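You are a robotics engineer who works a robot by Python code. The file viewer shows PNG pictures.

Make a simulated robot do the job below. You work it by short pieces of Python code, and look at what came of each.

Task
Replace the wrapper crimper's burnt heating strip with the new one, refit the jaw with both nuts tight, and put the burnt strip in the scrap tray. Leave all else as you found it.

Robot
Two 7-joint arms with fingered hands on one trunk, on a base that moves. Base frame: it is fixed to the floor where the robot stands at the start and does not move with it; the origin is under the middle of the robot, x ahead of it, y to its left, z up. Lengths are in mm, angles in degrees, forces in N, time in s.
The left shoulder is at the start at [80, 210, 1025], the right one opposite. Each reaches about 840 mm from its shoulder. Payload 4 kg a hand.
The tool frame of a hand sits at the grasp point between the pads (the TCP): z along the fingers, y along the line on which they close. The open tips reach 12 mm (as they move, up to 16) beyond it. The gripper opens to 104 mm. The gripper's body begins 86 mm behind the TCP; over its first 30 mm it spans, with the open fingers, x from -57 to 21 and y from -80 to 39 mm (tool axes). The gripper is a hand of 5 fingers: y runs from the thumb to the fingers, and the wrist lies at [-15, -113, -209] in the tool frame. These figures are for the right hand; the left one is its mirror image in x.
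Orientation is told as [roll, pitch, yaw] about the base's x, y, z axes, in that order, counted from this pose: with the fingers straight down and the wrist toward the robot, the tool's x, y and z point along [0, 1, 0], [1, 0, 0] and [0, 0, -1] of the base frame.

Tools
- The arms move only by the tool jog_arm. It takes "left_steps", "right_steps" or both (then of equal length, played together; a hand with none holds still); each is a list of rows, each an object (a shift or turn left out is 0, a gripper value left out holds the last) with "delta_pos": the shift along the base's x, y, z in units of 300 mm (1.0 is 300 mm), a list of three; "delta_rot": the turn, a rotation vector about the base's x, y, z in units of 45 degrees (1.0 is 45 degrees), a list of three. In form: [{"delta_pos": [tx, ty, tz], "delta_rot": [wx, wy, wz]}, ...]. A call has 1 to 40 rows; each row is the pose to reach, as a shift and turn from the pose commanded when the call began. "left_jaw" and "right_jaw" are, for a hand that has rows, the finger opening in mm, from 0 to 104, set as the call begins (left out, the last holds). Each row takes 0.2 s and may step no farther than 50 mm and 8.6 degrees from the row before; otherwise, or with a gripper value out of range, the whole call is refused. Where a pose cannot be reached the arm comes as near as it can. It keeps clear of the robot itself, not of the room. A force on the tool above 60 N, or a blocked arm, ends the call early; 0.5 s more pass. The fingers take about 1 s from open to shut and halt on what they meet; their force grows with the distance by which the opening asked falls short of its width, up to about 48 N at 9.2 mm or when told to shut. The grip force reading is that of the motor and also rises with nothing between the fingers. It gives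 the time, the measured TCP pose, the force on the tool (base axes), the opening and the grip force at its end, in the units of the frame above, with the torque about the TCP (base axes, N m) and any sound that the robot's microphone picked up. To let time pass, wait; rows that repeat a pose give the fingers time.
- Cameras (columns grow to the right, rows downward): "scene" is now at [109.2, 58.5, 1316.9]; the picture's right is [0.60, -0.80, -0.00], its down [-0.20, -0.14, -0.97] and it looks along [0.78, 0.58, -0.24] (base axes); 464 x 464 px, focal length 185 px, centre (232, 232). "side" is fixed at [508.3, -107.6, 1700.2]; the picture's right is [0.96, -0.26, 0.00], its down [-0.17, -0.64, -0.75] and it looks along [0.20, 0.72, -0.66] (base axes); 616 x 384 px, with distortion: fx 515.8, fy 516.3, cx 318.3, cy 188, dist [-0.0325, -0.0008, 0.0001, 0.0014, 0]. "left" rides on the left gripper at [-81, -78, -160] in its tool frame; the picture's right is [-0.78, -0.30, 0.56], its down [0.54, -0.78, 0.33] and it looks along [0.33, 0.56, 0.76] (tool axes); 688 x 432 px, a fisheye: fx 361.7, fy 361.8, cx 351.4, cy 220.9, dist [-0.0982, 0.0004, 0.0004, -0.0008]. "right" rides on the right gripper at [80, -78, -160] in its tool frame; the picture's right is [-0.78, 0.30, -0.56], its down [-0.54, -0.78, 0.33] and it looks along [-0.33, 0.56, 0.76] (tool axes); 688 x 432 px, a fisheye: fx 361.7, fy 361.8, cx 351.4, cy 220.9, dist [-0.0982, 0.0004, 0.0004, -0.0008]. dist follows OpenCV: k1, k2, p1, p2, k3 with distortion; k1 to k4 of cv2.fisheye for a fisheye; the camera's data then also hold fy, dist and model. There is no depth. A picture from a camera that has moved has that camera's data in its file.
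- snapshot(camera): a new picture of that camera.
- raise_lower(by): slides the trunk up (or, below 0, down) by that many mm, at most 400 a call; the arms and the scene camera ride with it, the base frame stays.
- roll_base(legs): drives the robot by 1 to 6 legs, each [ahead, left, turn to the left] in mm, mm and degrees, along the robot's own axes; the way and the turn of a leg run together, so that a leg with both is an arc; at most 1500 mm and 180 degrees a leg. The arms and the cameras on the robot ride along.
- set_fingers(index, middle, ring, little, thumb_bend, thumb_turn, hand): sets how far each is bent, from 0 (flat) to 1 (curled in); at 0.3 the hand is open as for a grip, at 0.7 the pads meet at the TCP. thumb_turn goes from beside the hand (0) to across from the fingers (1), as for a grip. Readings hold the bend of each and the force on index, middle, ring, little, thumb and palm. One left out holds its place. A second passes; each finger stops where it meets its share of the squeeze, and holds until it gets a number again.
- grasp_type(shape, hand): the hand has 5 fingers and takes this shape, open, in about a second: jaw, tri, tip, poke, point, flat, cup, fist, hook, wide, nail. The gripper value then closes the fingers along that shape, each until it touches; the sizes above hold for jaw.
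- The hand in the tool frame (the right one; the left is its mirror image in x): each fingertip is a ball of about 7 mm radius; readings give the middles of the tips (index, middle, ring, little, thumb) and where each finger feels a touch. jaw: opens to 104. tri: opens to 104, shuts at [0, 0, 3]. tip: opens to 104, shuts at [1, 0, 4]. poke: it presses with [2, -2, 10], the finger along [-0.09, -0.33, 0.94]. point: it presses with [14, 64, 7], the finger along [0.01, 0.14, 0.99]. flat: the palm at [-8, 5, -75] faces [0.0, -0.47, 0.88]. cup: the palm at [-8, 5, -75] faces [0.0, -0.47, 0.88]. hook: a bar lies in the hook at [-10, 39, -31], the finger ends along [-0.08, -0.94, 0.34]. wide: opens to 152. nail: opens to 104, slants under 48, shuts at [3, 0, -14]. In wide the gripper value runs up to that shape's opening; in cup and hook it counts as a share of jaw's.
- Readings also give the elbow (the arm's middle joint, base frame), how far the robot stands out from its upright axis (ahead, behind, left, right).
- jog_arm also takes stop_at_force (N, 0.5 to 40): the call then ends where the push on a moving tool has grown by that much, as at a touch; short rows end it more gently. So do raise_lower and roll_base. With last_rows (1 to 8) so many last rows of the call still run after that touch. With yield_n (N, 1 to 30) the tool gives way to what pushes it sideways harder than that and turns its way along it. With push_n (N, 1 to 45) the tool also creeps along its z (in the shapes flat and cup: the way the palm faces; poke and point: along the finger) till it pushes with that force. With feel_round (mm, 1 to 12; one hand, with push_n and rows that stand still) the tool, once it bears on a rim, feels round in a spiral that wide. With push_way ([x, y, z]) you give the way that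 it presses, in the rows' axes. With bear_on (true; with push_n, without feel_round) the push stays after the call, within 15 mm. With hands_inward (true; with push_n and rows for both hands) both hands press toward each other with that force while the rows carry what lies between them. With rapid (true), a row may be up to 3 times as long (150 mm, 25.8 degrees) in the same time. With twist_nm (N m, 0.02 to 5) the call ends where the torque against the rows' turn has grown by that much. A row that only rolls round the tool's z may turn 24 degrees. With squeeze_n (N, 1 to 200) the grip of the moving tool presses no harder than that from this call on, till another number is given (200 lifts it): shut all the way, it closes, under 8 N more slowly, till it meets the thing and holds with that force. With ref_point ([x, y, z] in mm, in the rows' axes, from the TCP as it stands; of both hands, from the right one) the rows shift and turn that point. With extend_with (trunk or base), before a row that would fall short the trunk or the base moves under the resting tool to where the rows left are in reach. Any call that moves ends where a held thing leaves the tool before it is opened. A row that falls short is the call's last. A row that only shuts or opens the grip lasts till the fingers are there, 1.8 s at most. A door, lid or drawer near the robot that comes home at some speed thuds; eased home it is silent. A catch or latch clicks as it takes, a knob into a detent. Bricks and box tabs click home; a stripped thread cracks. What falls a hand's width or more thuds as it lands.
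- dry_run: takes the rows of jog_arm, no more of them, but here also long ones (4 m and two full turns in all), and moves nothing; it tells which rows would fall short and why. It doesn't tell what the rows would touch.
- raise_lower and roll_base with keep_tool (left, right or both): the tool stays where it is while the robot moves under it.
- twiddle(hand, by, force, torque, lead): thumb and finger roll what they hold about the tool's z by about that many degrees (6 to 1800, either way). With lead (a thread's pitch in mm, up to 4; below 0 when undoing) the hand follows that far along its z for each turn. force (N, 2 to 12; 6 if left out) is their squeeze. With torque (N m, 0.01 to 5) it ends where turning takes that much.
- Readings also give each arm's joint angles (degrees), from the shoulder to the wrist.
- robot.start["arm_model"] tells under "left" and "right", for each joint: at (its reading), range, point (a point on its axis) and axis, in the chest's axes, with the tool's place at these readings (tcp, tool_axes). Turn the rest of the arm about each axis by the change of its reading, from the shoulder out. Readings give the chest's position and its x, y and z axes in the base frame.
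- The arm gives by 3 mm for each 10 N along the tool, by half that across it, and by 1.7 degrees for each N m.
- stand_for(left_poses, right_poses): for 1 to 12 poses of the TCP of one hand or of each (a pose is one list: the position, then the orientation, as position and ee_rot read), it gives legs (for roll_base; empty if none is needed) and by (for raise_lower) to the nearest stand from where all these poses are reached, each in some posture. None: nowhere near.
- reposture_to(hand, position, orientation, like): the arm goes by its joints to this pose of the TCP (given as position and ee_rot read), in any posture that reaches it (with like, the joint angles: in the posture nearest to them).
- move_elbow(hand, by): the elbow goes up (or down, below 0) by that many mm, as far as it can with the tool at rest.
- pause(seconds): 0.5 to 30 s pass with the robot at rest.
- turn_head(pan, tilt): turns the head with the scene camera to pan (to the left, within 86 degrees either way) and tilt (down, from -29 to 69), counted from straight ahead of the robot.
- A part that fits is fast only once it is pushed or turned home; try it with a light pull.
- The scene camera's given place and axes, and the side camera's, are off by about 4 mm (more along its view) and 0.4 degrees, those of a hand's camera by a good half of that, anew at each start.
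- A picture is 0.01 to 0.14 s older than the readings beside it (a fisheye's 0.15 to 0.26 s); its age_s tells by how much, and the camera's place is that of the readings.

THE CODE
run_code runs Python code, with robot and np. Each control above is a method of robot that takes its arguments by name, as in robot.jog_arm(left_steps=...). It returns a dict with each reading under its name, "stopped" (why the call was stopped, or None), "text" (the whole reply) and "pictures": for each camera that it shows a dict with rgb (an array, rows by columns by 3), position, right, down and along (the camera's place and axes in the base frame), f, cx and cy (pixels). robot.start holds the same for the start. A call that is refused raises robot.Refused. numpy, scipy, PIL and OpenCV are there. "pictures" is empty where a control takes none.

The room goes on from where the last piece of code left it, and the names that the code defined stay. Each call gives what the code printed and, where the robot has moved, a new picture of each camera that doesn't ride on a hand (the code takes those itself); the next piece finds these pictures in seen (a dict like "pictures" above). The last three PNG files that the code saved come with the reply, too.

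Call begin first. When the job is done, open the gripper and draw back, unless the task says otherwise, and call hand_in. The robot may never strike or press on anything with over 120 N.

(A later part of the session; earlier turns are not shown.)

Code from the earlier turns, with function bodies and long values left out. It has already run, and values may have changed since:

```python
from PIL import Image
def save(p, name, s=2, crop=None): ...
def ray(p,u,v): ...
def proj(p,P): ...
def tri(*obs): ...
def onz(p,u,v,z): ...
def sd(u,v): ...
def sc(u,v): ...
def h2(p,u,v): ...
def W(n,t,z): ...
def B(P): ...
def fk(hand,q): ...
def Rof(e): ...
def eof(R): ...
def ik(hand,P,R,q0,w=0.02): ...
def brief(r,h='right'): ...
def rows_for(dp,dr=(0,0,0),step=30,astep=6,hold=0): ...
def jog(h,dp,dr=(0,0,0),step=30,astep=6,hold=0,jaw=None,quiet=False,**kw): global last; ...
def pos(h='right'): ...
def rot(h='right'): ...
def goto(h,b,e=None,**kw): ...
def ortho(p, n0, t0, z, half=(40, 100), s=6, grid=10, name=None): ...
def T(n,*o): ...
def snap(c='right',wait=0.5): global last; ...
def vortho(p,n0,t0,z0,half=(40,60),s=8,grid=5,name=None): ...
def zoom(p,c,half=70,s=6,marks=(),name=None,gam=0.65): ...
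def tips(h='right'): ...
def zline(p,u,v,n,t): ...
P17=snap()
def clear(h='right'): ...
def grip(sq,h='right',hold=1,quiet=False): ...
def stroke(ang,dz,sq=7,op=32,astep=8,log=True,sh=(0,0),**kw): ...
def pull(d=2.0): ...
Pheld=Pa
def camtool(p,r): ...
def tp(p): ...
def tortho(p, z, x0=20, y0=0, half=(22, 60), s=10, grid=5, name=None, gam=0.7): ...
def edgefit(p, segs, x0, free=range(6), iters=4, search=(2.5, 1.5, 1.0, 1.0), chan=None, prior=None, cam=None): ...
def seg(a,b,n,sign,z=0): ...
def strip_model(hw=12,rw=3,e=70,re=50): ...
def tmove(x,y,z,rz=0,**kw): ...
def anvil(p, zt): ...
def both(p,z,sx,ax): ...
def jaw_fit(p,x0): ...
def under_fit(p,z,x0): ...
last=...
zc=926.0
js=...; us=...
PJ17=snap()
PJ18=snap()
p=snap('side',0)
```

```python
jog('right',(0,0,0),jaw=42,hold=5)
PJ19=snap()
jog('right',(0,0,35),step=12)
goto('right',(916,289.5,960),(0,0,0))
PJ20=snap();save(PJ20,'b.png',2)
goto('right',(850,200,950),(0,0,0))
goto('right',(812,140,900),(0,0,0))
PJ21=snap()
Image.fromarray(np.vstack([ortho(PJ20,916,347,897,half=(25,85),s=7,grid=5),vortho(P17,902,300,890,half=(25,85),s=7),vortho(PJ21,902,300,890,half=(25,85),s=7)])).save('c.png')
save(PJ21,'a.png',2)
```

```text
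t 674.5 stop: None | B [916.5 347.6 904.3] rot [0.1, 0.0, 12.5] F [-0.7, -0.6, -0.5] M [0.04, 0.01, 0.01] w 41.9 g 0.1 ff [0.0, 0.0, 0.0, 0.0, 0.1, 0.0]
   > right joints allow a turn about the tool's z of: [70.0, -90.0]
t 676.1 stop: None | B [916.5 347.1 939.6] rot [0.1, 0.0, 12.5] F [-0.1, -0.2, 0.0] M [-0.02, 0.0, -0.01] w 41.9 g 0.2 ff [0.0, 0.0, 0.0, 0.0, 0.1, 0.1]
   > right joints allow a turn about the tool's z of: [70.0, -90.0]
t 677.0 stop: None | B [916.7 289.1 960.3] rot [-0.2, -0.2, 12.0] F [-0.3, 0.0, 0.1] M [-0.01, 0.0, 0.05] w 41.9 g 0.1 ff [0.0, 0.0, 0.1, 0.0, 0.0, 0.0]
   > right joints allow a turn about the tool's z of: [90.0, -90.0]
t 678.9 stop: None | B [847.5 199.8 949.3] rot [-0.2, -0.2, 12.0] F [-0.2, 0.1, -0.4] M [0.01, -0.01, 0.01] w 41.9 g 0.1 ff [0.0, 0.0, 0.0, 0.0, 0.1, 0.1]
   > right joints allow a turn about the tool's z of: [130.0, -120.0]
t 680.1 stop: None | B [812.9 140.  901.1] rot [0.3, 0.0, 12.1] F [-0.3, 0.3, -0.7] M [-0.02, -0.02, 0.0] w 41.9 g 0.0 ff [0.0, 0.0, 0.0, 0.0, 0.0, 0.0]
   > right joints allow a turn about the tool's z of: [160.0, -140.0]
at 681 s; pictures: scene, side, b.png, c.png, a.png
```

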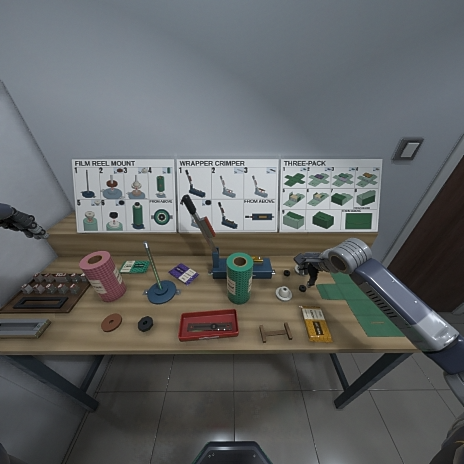

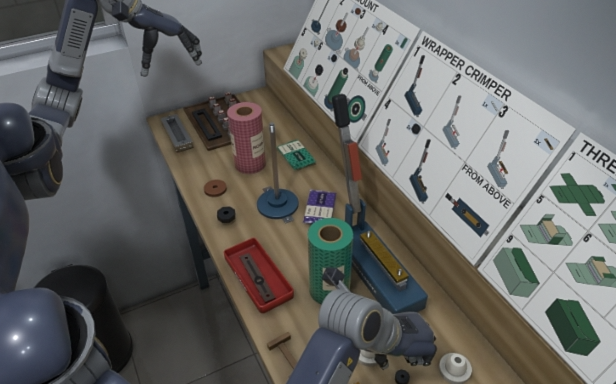

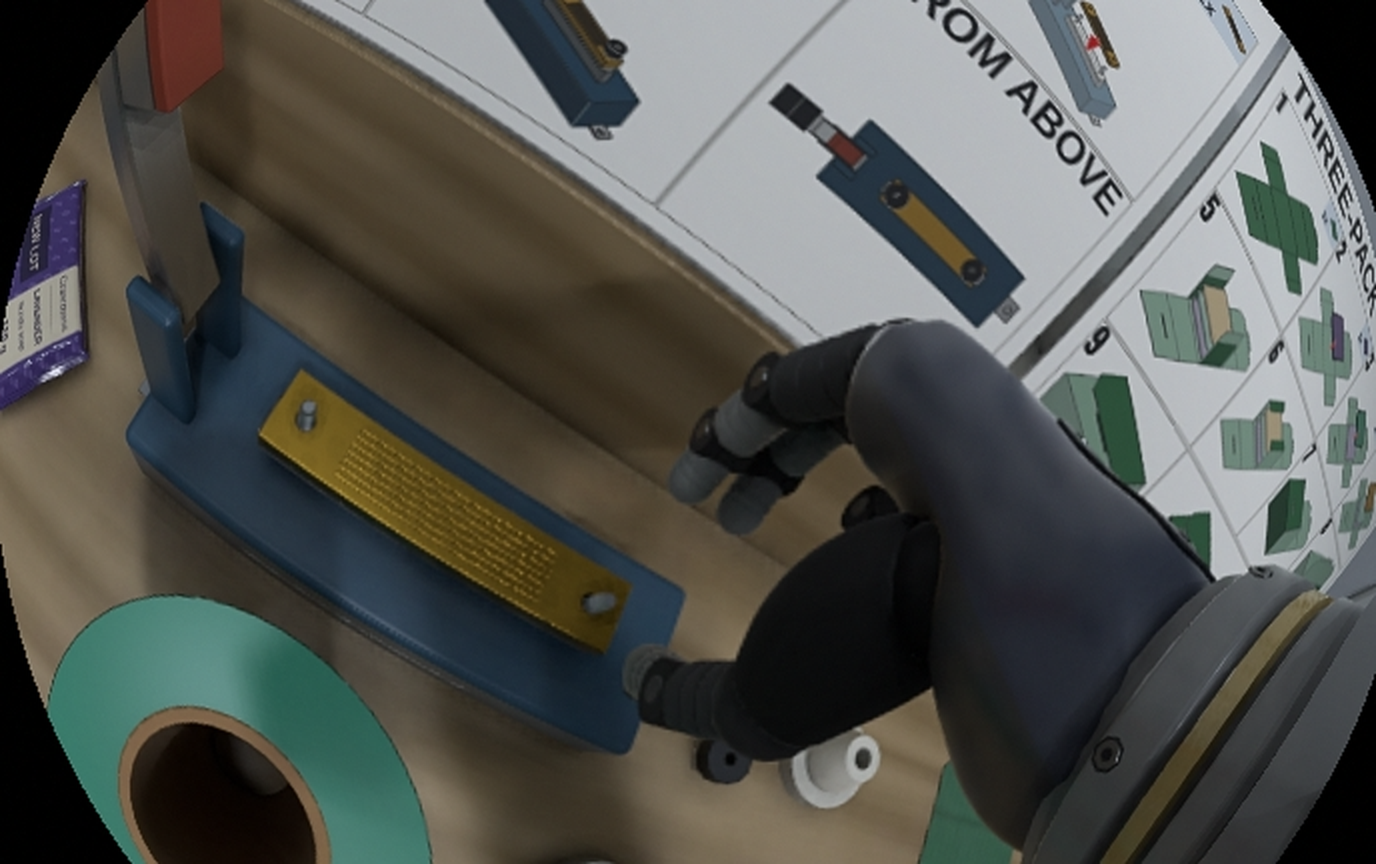

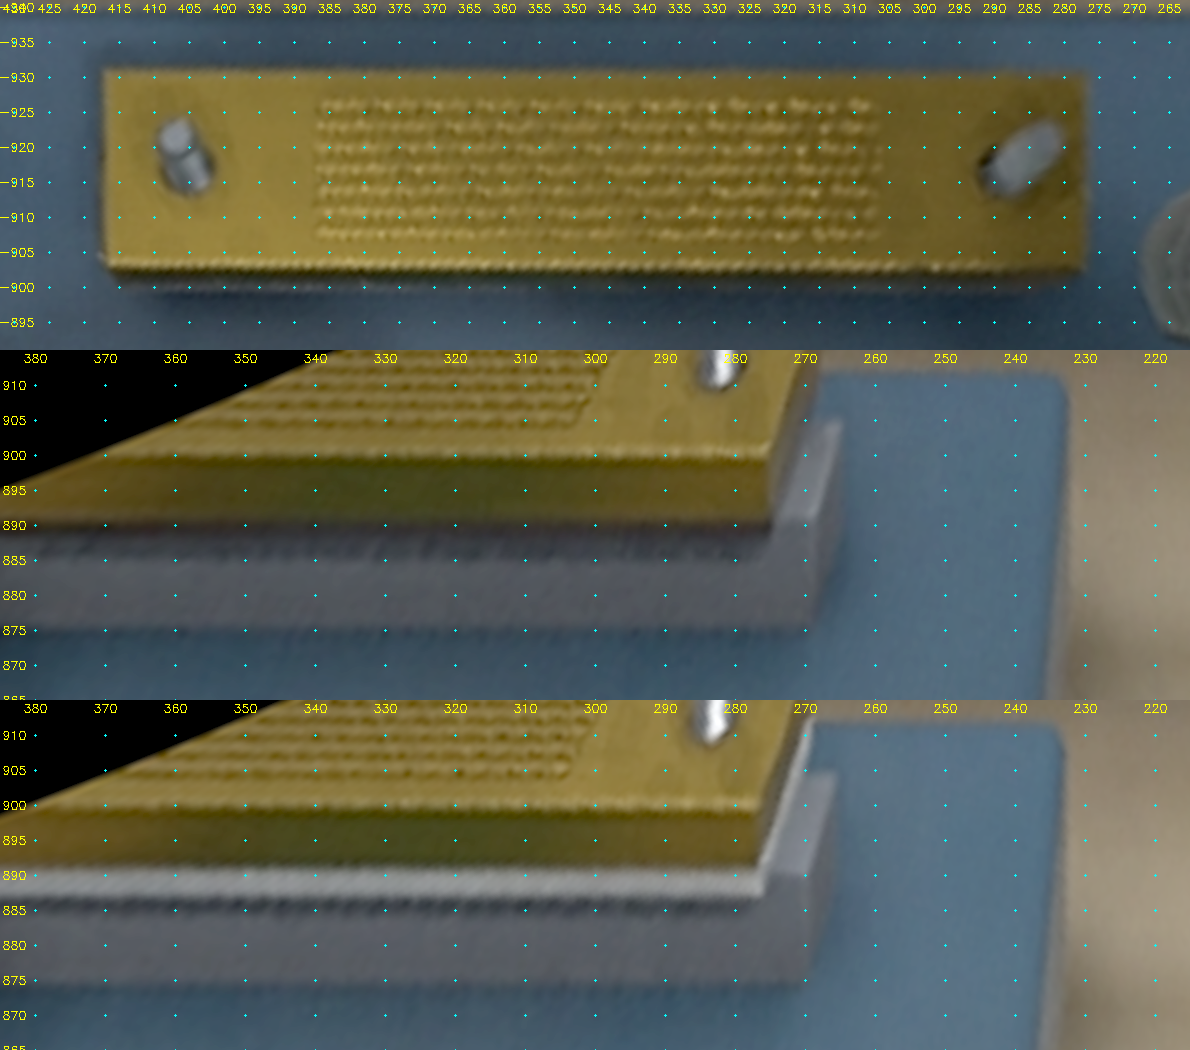

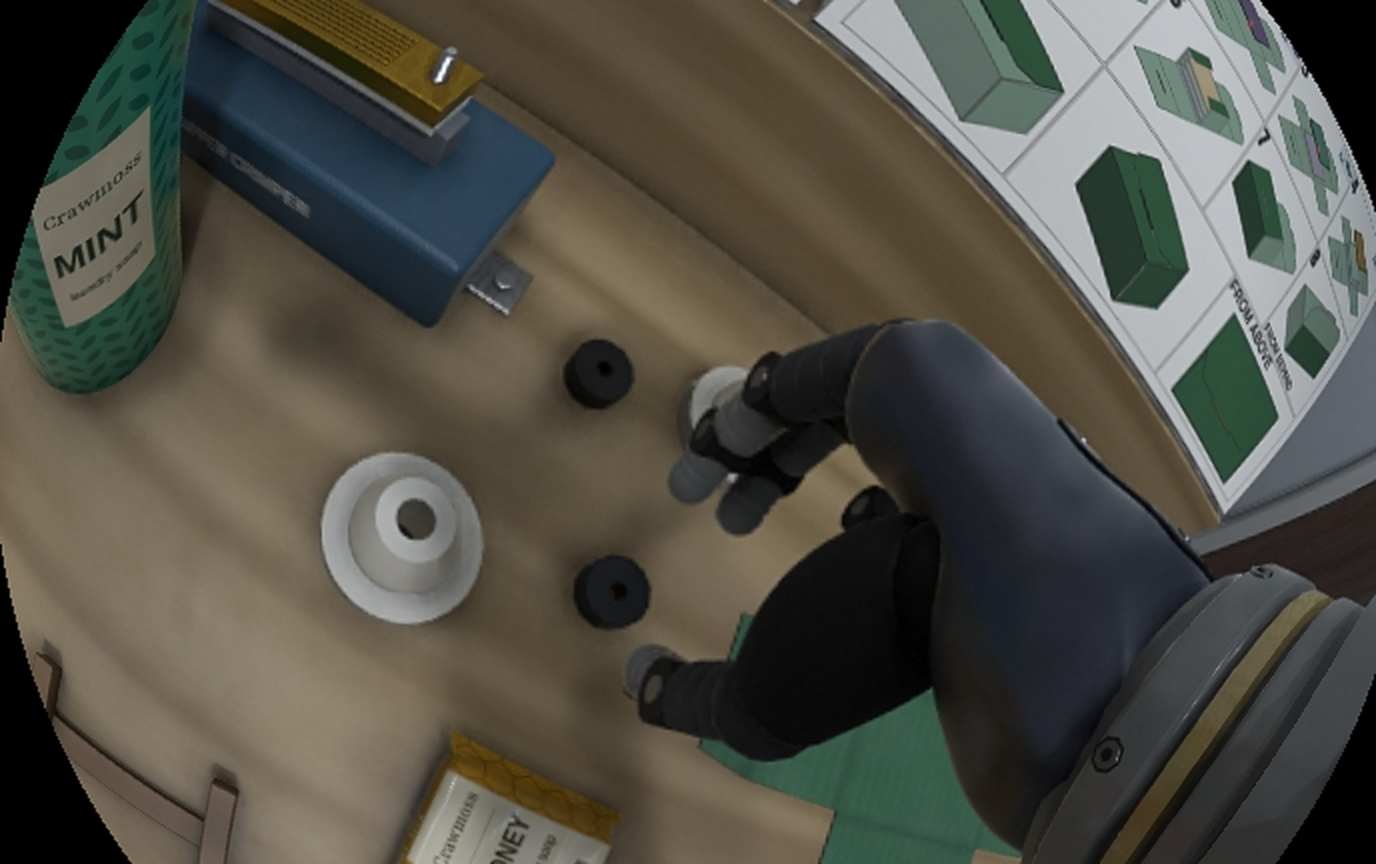

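```python
def circ(p,z,c0,r=3.0,sign=1,search=2.0):
    a=np.linspace(0,2*np.pi,40,endpoint=False);N=np.stack([np.cos(a),np.sin(a),0*a],1)
    return edgefit(p,[(r*N,N,sign)],(c0[0],c0[1],z,0,0,0),free=[0,1],iters=3,search=(search,1,0.7))
print(B(onz(*h2(PJ21,619,591),837)),B(onz(*h2(PJ21,604,368),837)))
goto('right',(825.5,130,852),(0,0,0),step=15,hold=2,jaw=38)
PQ0=snap();brief(last)
Image.fromarray(np.hstack([tortho(PQ0,pos()[2]-837,x0=0,half=(25,25),s=12,gam=0.5),tortho(Pheld,-2,x0=0,half=(25,25),s=12,gam=0.5)])).save('a.png')
```

```text
[823.1 130.8 837. ] [900.1 171.7 837. ]
t 681.9 stop: None | B [824.8 129.1 849.8] rot [0.2, 0.2, 12.1] F [0.4, -0.2, -0.4] M [-0.01, 0.04, -0.02] w 38.7 g 0.1 ff [0.0, 0.0, 0.1, 0.1, 0.1, 0.0]
   > right joints allow a turn about the tool's z of: [160.0, -130.0]
t 682.4 stop: None | B [824.8 129.2 850. ] rot [0.2, 0.2, 12.1] F [-0.1, 0.1, -0.7] M [-0.02, 0.04, -0.01] w 38.7 g 0.1 ff [0.0, 0.0, 0.0, 0.0, 0.0, 0.0]
at 682 s; pictures: scene, side, a.png
```

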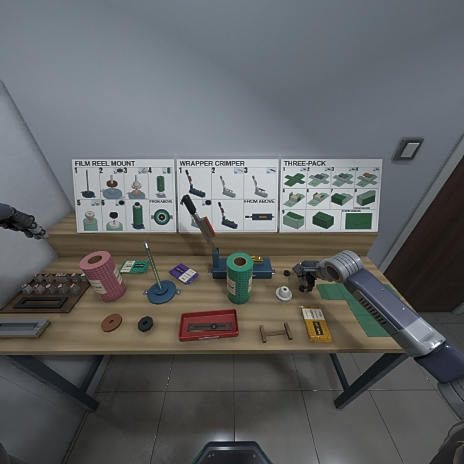

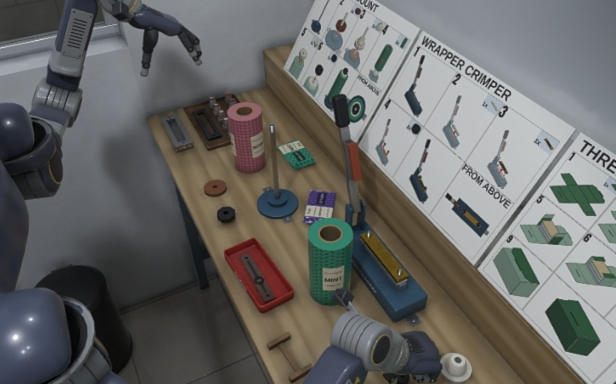

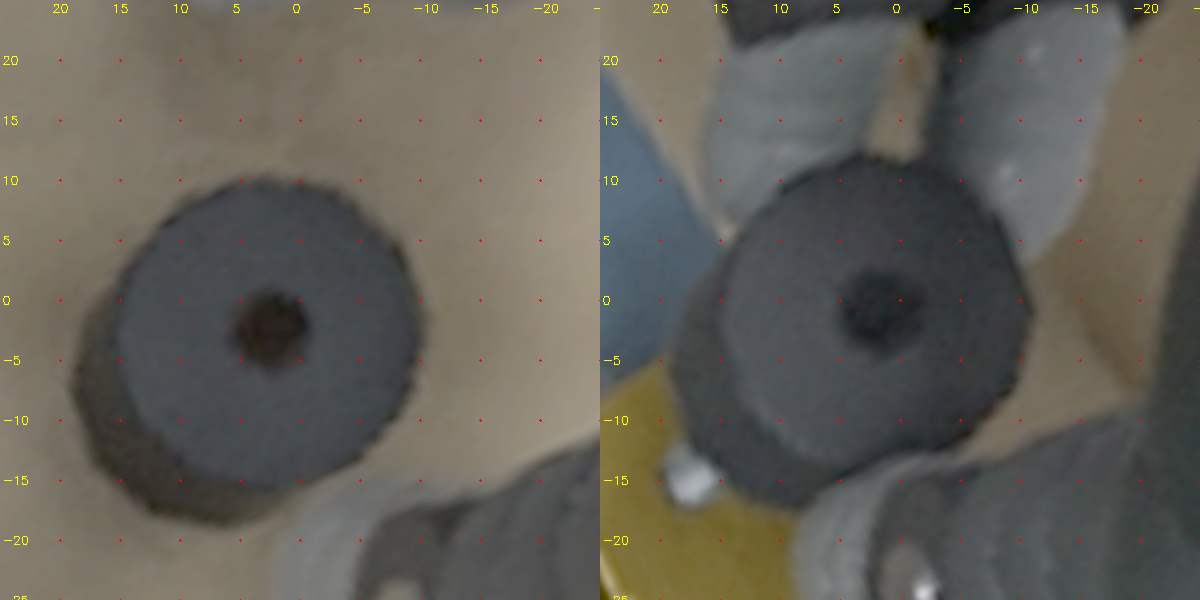

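```python
tmove(1.2,-1.5,15.5,step=3,stop_at_force=2.5)
PQ1=snap();brief(last)
grip(9,hold=5);print(last['right_fingertips'])
PQ2=snap();brief(last);zq=pos()[2]
jog('right',(0,0,20),step=5)
PQ3=snap();brief(last)
Image.fromarray(np.hstack([tortho(p,zq-837,x0=0,half=(22,22),s=10,gam=0.5) for p in (PQ1,PQ2,PQ3)])).save('a.png')
```

```text
t 684.1 stop: None | B [824.9 131.4 835.4] rot [0.2, 0.2, 12.1] F [0.4, -0.8, -0.3] M [0.0, 0.0, -0.02] w 38.7 g 0.1 ff [0.1, 0.1, 0.0, 0.0, 0.0, 0.0]
   > right joints allow a turn about the tool's z of: [160.0, -130.0]
t 684.6 stop: None | B [825.  131.6 835.2] rot [0.2, 0.2, 12.1] F [0.3, 0.5, -0.3] M [0.01, -0.01, 0.04] w 38.7 g 0.0 ff [0.0, 0.1, 0.0, 0.1, 0.0, 0.0]
t 687.0 stop: None | B [825.  131.6 835.2] rot [0.2, 0.2, 12.1] F [-0.5, -0.3, -0.4] M [0.03, -0.03, -0.01] w 18.1 g 9.1 ff [4.7, 4.2, 0.1, 0.1, 8.4, 0.0]
   > right joints allow a turn about the tool's z of: [160.0, -130.0]
[[9.2, 16.5, 4.4], [-8.0, 14.1, 4.0], [-24.2, -6.2, -64.8], [-36.6, -6.6, -69.4], [-0.1, -19.0, 2.7]]
t 687.5 stop: None | B [825.  131.6 835.2] rot [0.2, 0.2, 12.1] F [0.0, 0.2, 0.1] M [-0.01, -0.01, -0.05] w 18.2 g 8.9 ff [4.9, 4.2, 0.0, 0.1, 8.6, 0.0]
t 688.6 stop: None | B [823.6 131.3 856. ] rot [0.2, 0.1, 12.1] F [-0.1, 0.1, 0.0] M [0.03, 0.02, -0.01] w 17.8 g 9.0 ff [4.7, 3.9, 0.1, 0.0, 8.2, 0.0]
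   > right joints allow a turn about the tool's z of: [160.0, -130.0]
t 689.1 stop: None | B [823.5 131.3 855.7] rot [0.2, 0.2, 12.1] F [0.6, -0.1, 0.5] M [0.0, 0.01, 0.0] w 17.7 g 8.9 ff [4.7, 4.0, 0.0, 0.1, 8.3, 0.0]
at 689 s; pictures: scene, side, a.png
```

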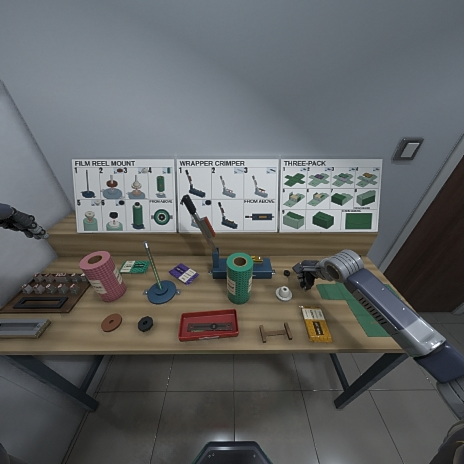

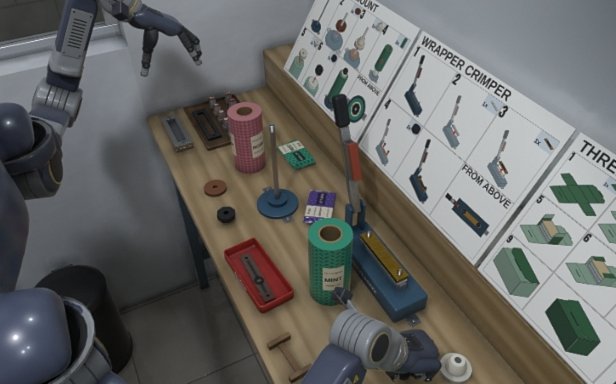

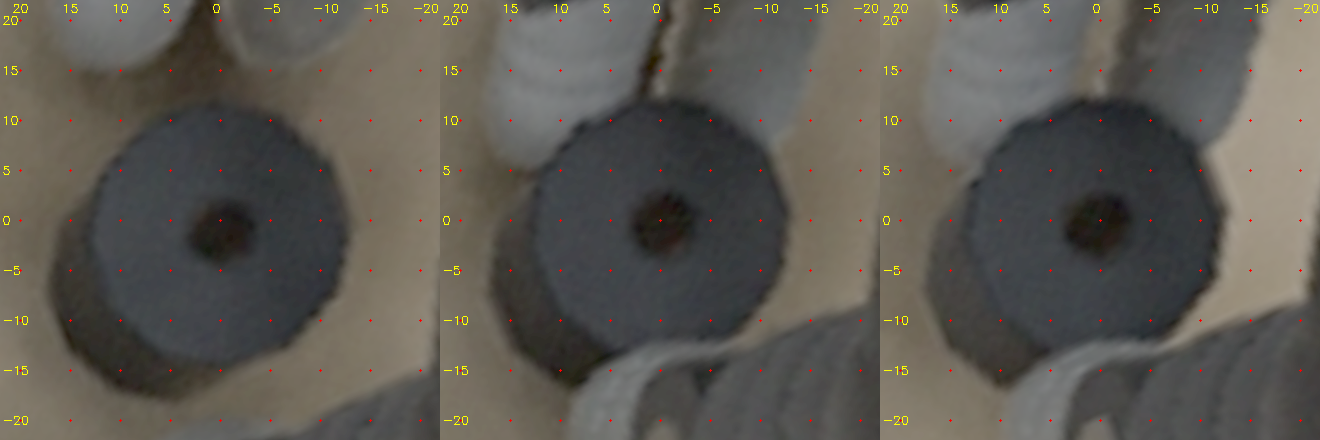

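```python
for b in [(840,150,900),(900,220,955),(916,330,955)]:
    goto('right',b,(0,0,0),step=28,quiet=True)
    if last['stopped']: brief(last);break
goto('right',(916.8,404.5,950),(0,0,10),step=15,hold=2)
PQ4=snap();brief(last);z=pos()[2];clear()
Image.fromarray(np.hstack([tortho(PQ4,zz,x0=0,half=(25,22),s=10,gam=0.5) for zz in (-1.8,z-912,z-897.5)])).save('a.png')
save(PQ4,'b.png',2)
```

```text
t 694.7 stop: None | B [917.7 405.3 948.5] rot [0.1, 0.1, 21.9] F [-0.6, 0.2, -0.3] M [-0.03, -0.02, 0.02] w 17.8 g 9.2 ff [4.7, 4.1, 0.0, 0.0, 8.3, 0.0]
   > right joints allow a turn about the tool's z of: [70.0, -80.0]
t 695.2 stop: None | B [917.6 405.3 948.3] rot [0.1, 0.1, 21.9] F [0.5, -0.5, 0.2] M [0.0, 0.0, -0.02] w 17.8 g 8.9 ff [4.7, 4.1, 0.0, 0.0, 8.2, 0.1]
elbow [ 622.7  136.5 1086.7] wrist [ 809.3  370.8 1157.5] roll clearance of axis 157 q [6.8, 79.4, -68.5, 59.8, 46.4, -73.4, 39.8] chest z 1149.2
at 695 s; pictures: scene, side, a.png, b.png
```

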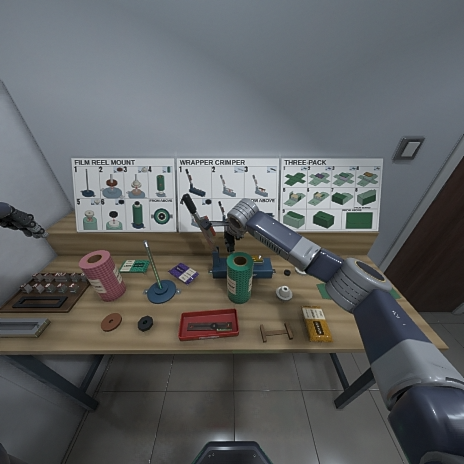

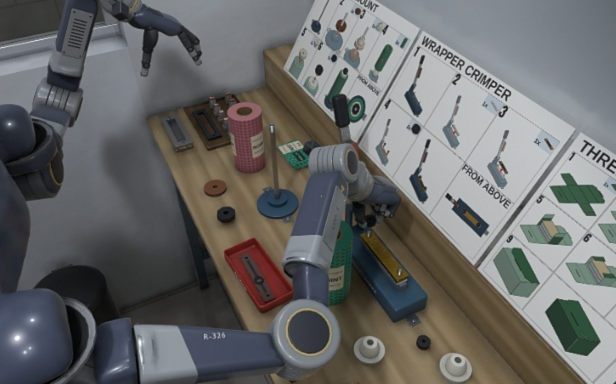

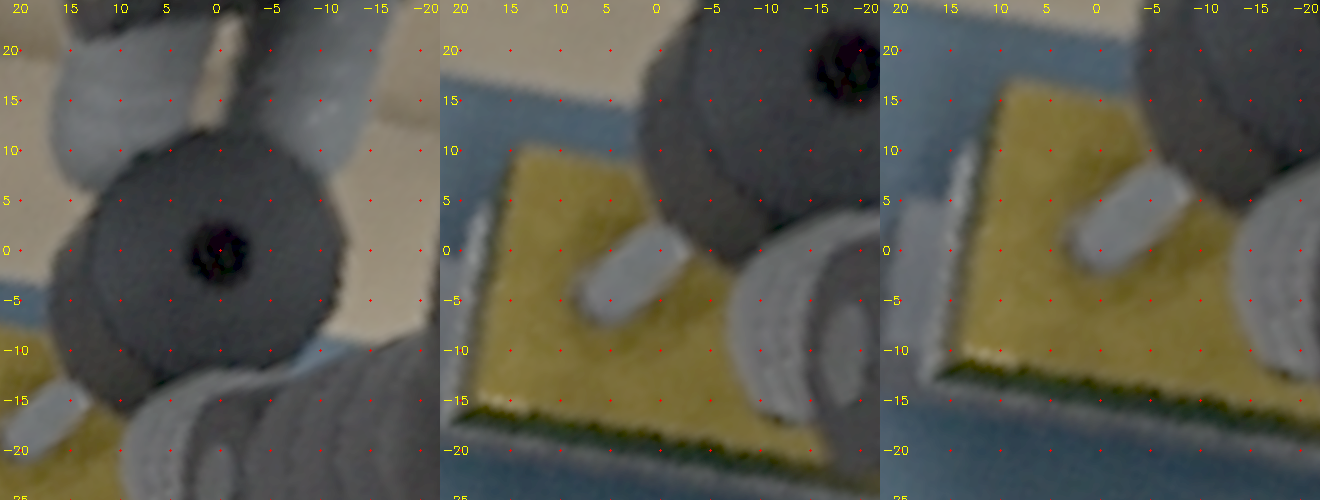

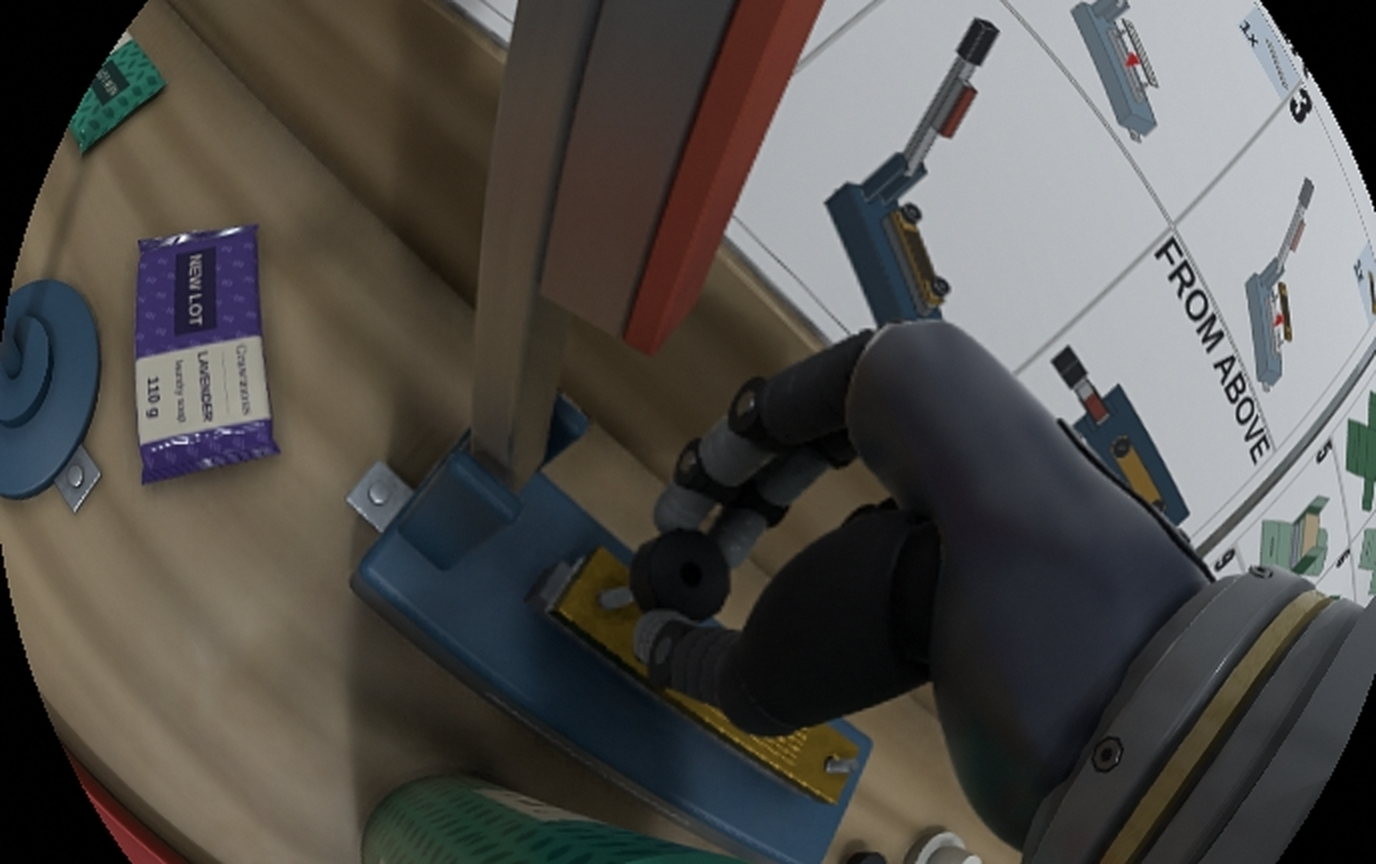

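```python
tmove(-0.6,1.0,18,step=4,hold=2)
PQ5=snap();brief(last);z=pos()[2]
Image.fromarray(np.hstack([tortho(PQ5,zz,x0=0,half=(25,22),s=10,gam=0.5) for zz in (-1.8,z-897.5)])).save('a.png')
tmove(0,0,17,step=1.2,stop_at_force=2.5)
PQ6=snap();brief(last);z=pos()[2]
Image.fromarray(np.hstack([tortho(PQ6,zz,x0=0,half=(25,22),s=10,gam=0.5) for zz in (-1.8,z-897.5)])).save('b.png')
```

```text
t 696.6 stop: None | B [918.1 403.7 932.1] rot [0.0, 0.0, 21.9] F [-0.4, -0.9, -0.3] M [0.01, -0.03, 0.0] w 19.0 g 9.5 ff [4.1, 4.0, 0.1, 0.2, 8.5, 0.0]
   > right joints allow a turn about the tool's z of: [70.0, -70.0]
t 697.1 stop: None | B [918.6 404.7 931.5] rot [0.0, 0.1, 21.9] F [0.0, -0.2, 0.7] M [0.01, 0.0, 0.0] w 19.0 g 9.1 ff [4.0, 4.0, 0.0, 0.0, 8.4, 0.1]
t 700.6 stop: stopped in row 15 (right hand): the force on the tool changed by as much as was asked; the commanded pose now lies on the row's line, as far along as the tool got | B [917.  405.8 916.7] rot [0.0, 0.1, 21.9] F [-1.0, 1.2, 0.4] M [0.04, 0.0, -0.02] w 18.2 g 9.3 ff [4.8, 4.2, 0.0, 0.0, 8.7, 0.1]
   > right joints allow a turn about the tool's z of: [70.0, -70.0]
   > stopped in row 15 (right hand): the force on the tool changed by as much as was asked; the commanded pose now lies on the row's line, as far along as the tool got
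t 701.1 stop: None | B [917.3 405.7 916.7] rot [0.1, 0.1, 21.9] F [-1.6, 2.0, 0.5] M [-0.01, 0.02, 0.03] w 18.5 g 8.7 ff [4.5, 3.4, 0.0, 0.0, 9.1, 0.1]
at 701 s; pictures: scene, side, a.png, b.png
```

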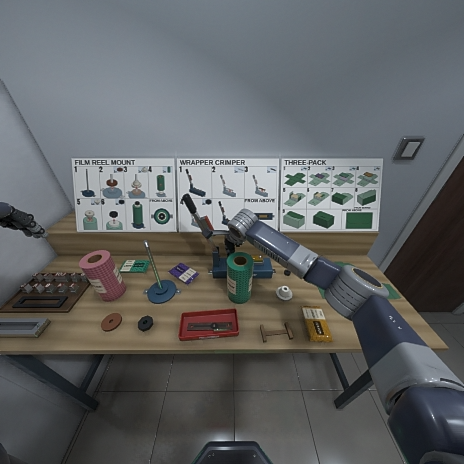

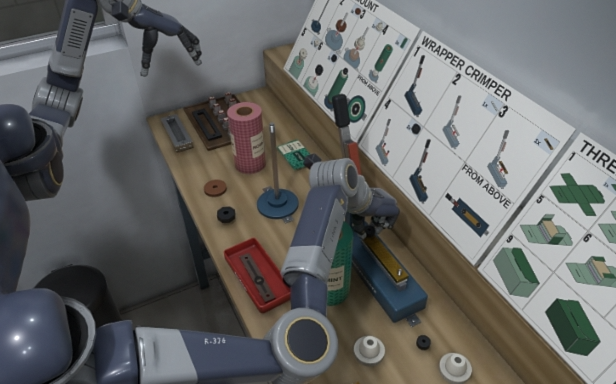

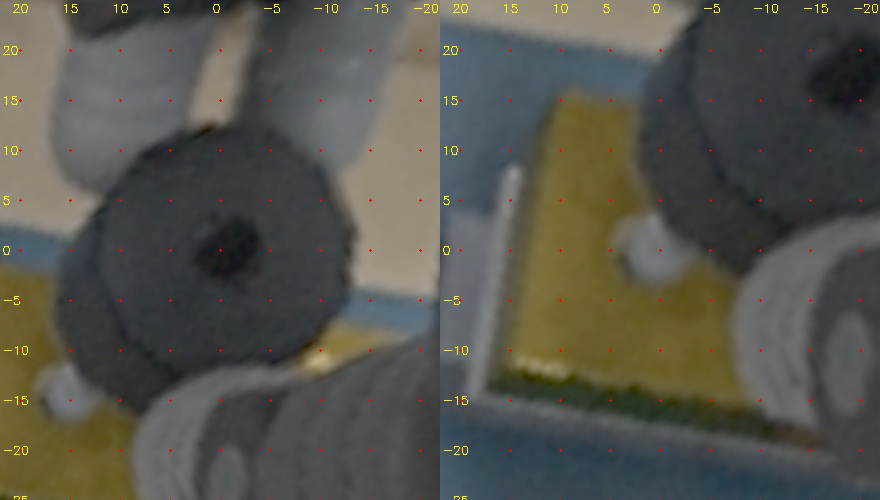

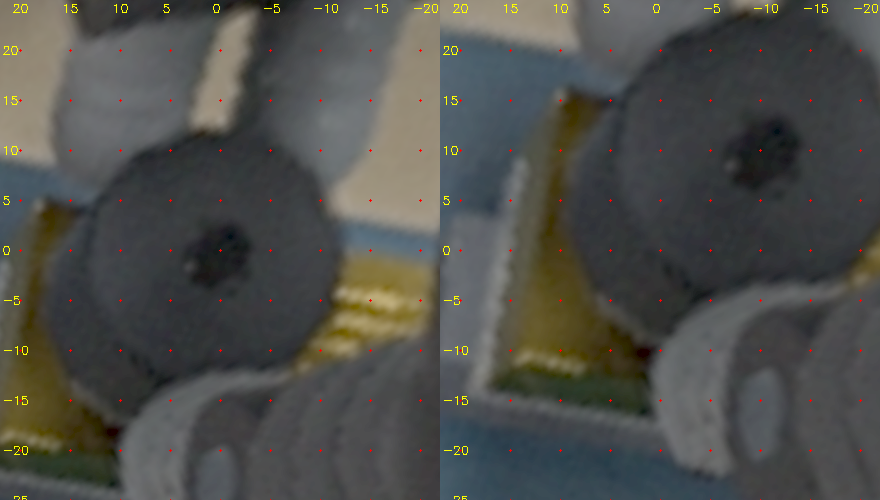

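```python
jog('right',W(-0.4,0.7,0),hold=3)
jog('right',W(0.7,0,0),(0,0,45),astep=6,hold=2)
jog('right',W(-1.0,-0.3,0),(0,0,-60),astep=5,hold=2,push_n=3)
PQ7=snap();brief(last)
zoom(PQ7,(335,290),80,6,name='a.png');
```

```text
t 702.0 stop: None | B [917.1 405.8 916.8] rot [0.0, 0.1, 21.9] F [-2.1, 2.0, -1.1] M [-0.03, 0.03, -0.01] w 18.2 g 8.8 ff [4.5, 3.9, 0.1, 0.1, 8.8, 0.0]
   > right joints allow a turn about the tool's z of: [70.0, -70.0]
t 704.1 stop: None | B [919.1 404.6 917.6] rot [0.1, -0.1, 66.9] F [2.2, -1.9, -1.1] M [0.0, -0.04, -0.15] w 18.2 g 8.5 ff [6.0, 3.9, 0.1, 0.1, 7.7, 0.0]
   > right joints allow a turn about the tool's z of: [110.0, -30.0]
t 707.3 stop: None | B [916.1 404.8 916.4] rot [-0.3, 0.1, 6.9] F [0.0, -5.9, 2.7] M [0.0, -0.01, 0.03] w 17.7 g 8.8 ff [7.2, 1.7, 0.0, 0.0, 10.2, 0.0]
   > right joints allow a turn about the tool's z of: [50.0, -90.0]
t 707.8 stop: None | B [916.2 404.8 916.4] rot [-0.3, 0.1, 6.9] F [-0.7, -5.4, 2.1] M [0.0, 0.01, 0.05] w 17.7 g 9.7 ff [7.1, 1.5, 0.1, 0.1, 10.4, 0.0]
zoom origin 255 210 scale 6
at 708 s; pictures: scene, side, a.png
```

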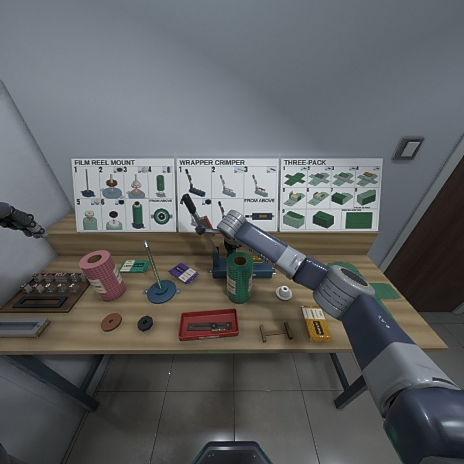

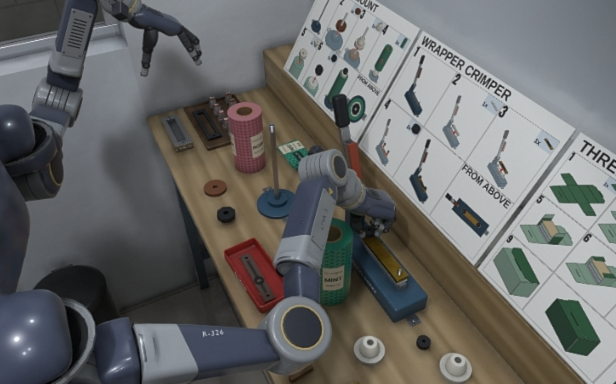

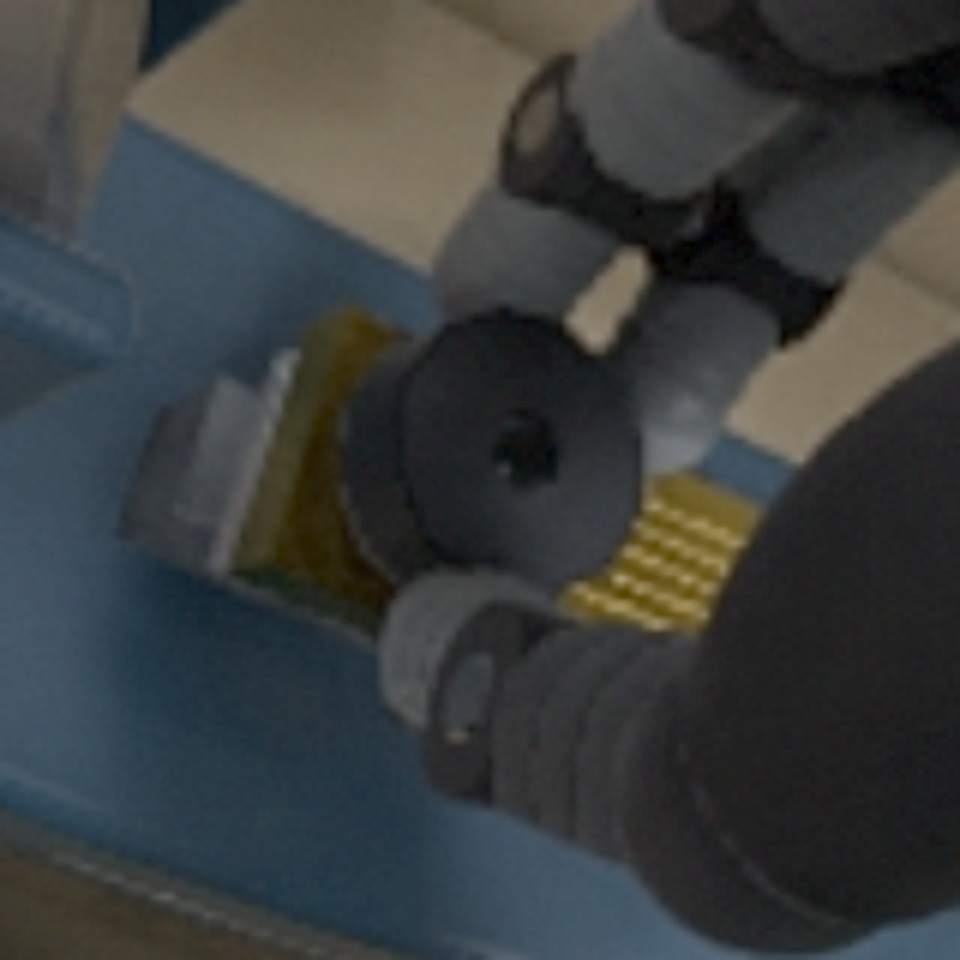

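```python
SH=np.array([-1.2,-1.6])
def stroke2(ang,dz,sq=8,op=33,astep=8,adapt=True,**kw):
    global SH
    s=W(SH[0],SH[1],0)
    jog('right',(0,0,0),jaw=op,hold=2,quiet=True)
    r=jog('right',-s,(0,0,-ang),astep=8,quiet=True)
    if r['stopped']: brief(r);return None
    grip(sq,hold=3,quiet=True);F0=B(last['right_force'])
    c0=np.clip(0.15*F0[:2],-.4,.4)*adapt
    r=jog('right',s+np.array([0,0,dz]),(0,0,ang),astep=astep,hold=2,quiet=True,**kw)
    F=B(r['right_force'])
    print(round(r['clock']),r['stopped'],B(r['right_position']),r['right_ee_rot'][2],'F0',F0,'F',F,'Mz',r['right_moment'][2],'w',r['right_gripper_width'],r['right_finger forces'][:2],r['right_finger forces'][4],'SH',SH,[l for l in r['text'].split('\n') if 'heard' in l])
    if adapt and not r['stopped']:
        c1=np.clip(0.15*F[:2],-.5,.5)
        jog('right',W(c1[0],c1[1],0),quiet=True);SH=SH+c1-c0
    return r
jog('right',W(-0.3,-1.3,0),hold=3)
totL=60
for i in range(3):
    r=stroke2(-60,0,push_n=2.5);totL+=60
pull()
PQ8=snap();zoom(PQ8,(335,290),80,6,name='a.png');
```

```text
t 708.7 stop: None | B [916.  404.3 916.5] rot [-0.3, 0.1, 7.0] F [0.1, -3.5, 1.7] M [0.0, 0.02, 0.04] w 17.7 g 8.9 ff [7.3, 1.1, 0.1, 0.0, 9.9, 0.0]
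   > right joints allow a turn about the tool's z of: [50.0, -90.0]
717 None [915.  404.2 914.4] 7.0 F0 [ 0.7 -1.1  1. ] F [-2.4 -0.   2.5] Mz 0.01 w 21.5 [5.1, 2.5] 7.8 SH [-1.2 -1.6] []
726 None [917.8 404.  912.5] 6.8 F0 [0.9 0.3 0.4] F [ 1.3 -1.3  1.8] Mz 0.01 w 19.0 [4.9, 4.1] 6.4 SH [-1.67 -1.44] []
734 None [917.6 405.5 911.4] 6.7 F0 [1.7 0.6 0.2] F [-0.7 -0.1  3. ] Mz 0.0 w 17.0 [5.0, 2.9] 8.0 SH [-1.6  -1.68] []
pull 3.4 0.1 1.9 None
zoom origin 255 210 scale 6
at 738 s; pictures: scene, side, a.png
```

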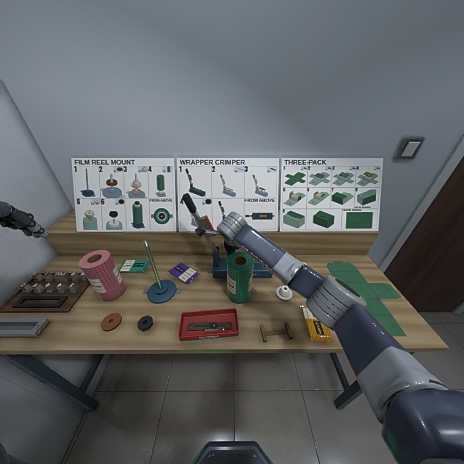

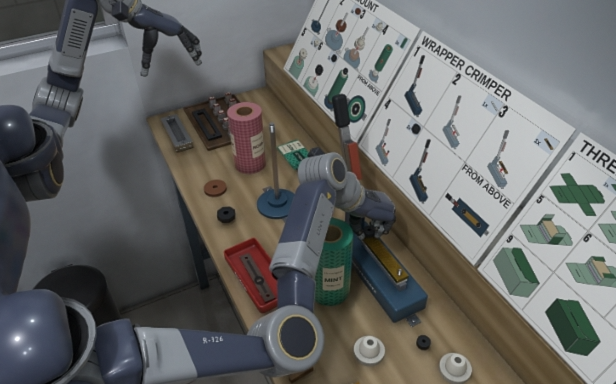

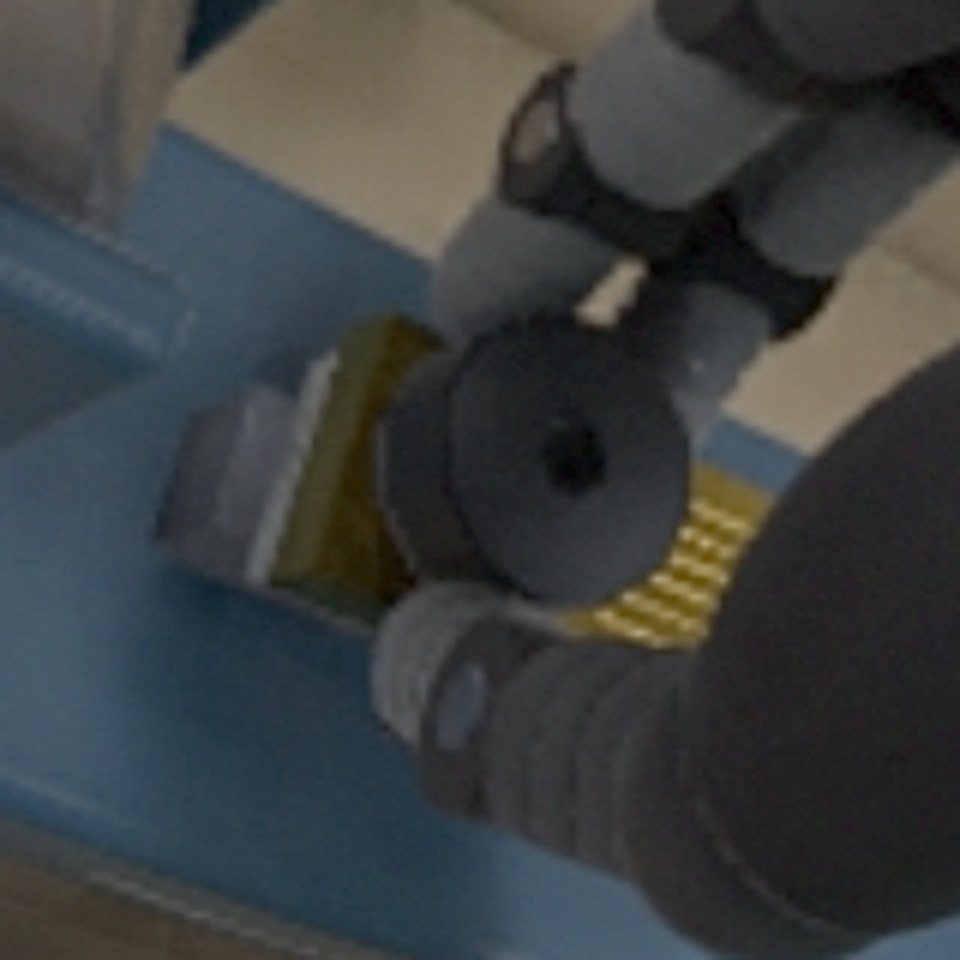

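```python
jog('right',(0,0,0),jaw=33,hold=3,quiet=True)
jog('right',(0,0,4.2),hold=2)
grip(8,hold=3)
pull(2.5)
PQ8=snap();zoom(PQ8,(335,290),80,6,name='a.png');brief(last)
```

```text
t 740.5 stop: None | B [916.5 405.1 913.7] rot [-0.1, 0.0, 6.9] F [0.3, 0.0, 0.3] M [-0.01, -0.01, 0.0] w 32.6 g 0.0 ff [0.0, 0.1, 0.0, 0.0, 0.1, 0.0]
   > right joints allow a turn about the tool's z of: [50.0, -90.0]
t 742.2 stop: None | B [916.3 405.3 913.3] rot [0.0, 0.0, 6.9] F [-0.2, -0.2, 0.1] M [0.03, -0.01, -0.03] w 18.5 g 6.8 ff [4.0, 1.9, 0.1, 0.1, 6.4, 0.0]
   > right joints allow a turn about the tool's z of: [50.0, -90.0]
pull -0.5 -4.8 -0.6 None
zoom origin 255 210 scale 6
t 746.5 stop: None | B [916.1 405.1 913.4] rot [-0.1, 0.0, 6.9] F [-2.0, -0.7, -1.0] M [0.0, 0.03, 0.02] w 19.6 g 8.0 ff [4.8, 2.5, 0.0, 0.0, 8.3, 0.0]
at 747 s; pictures: scene, side, a.png
```

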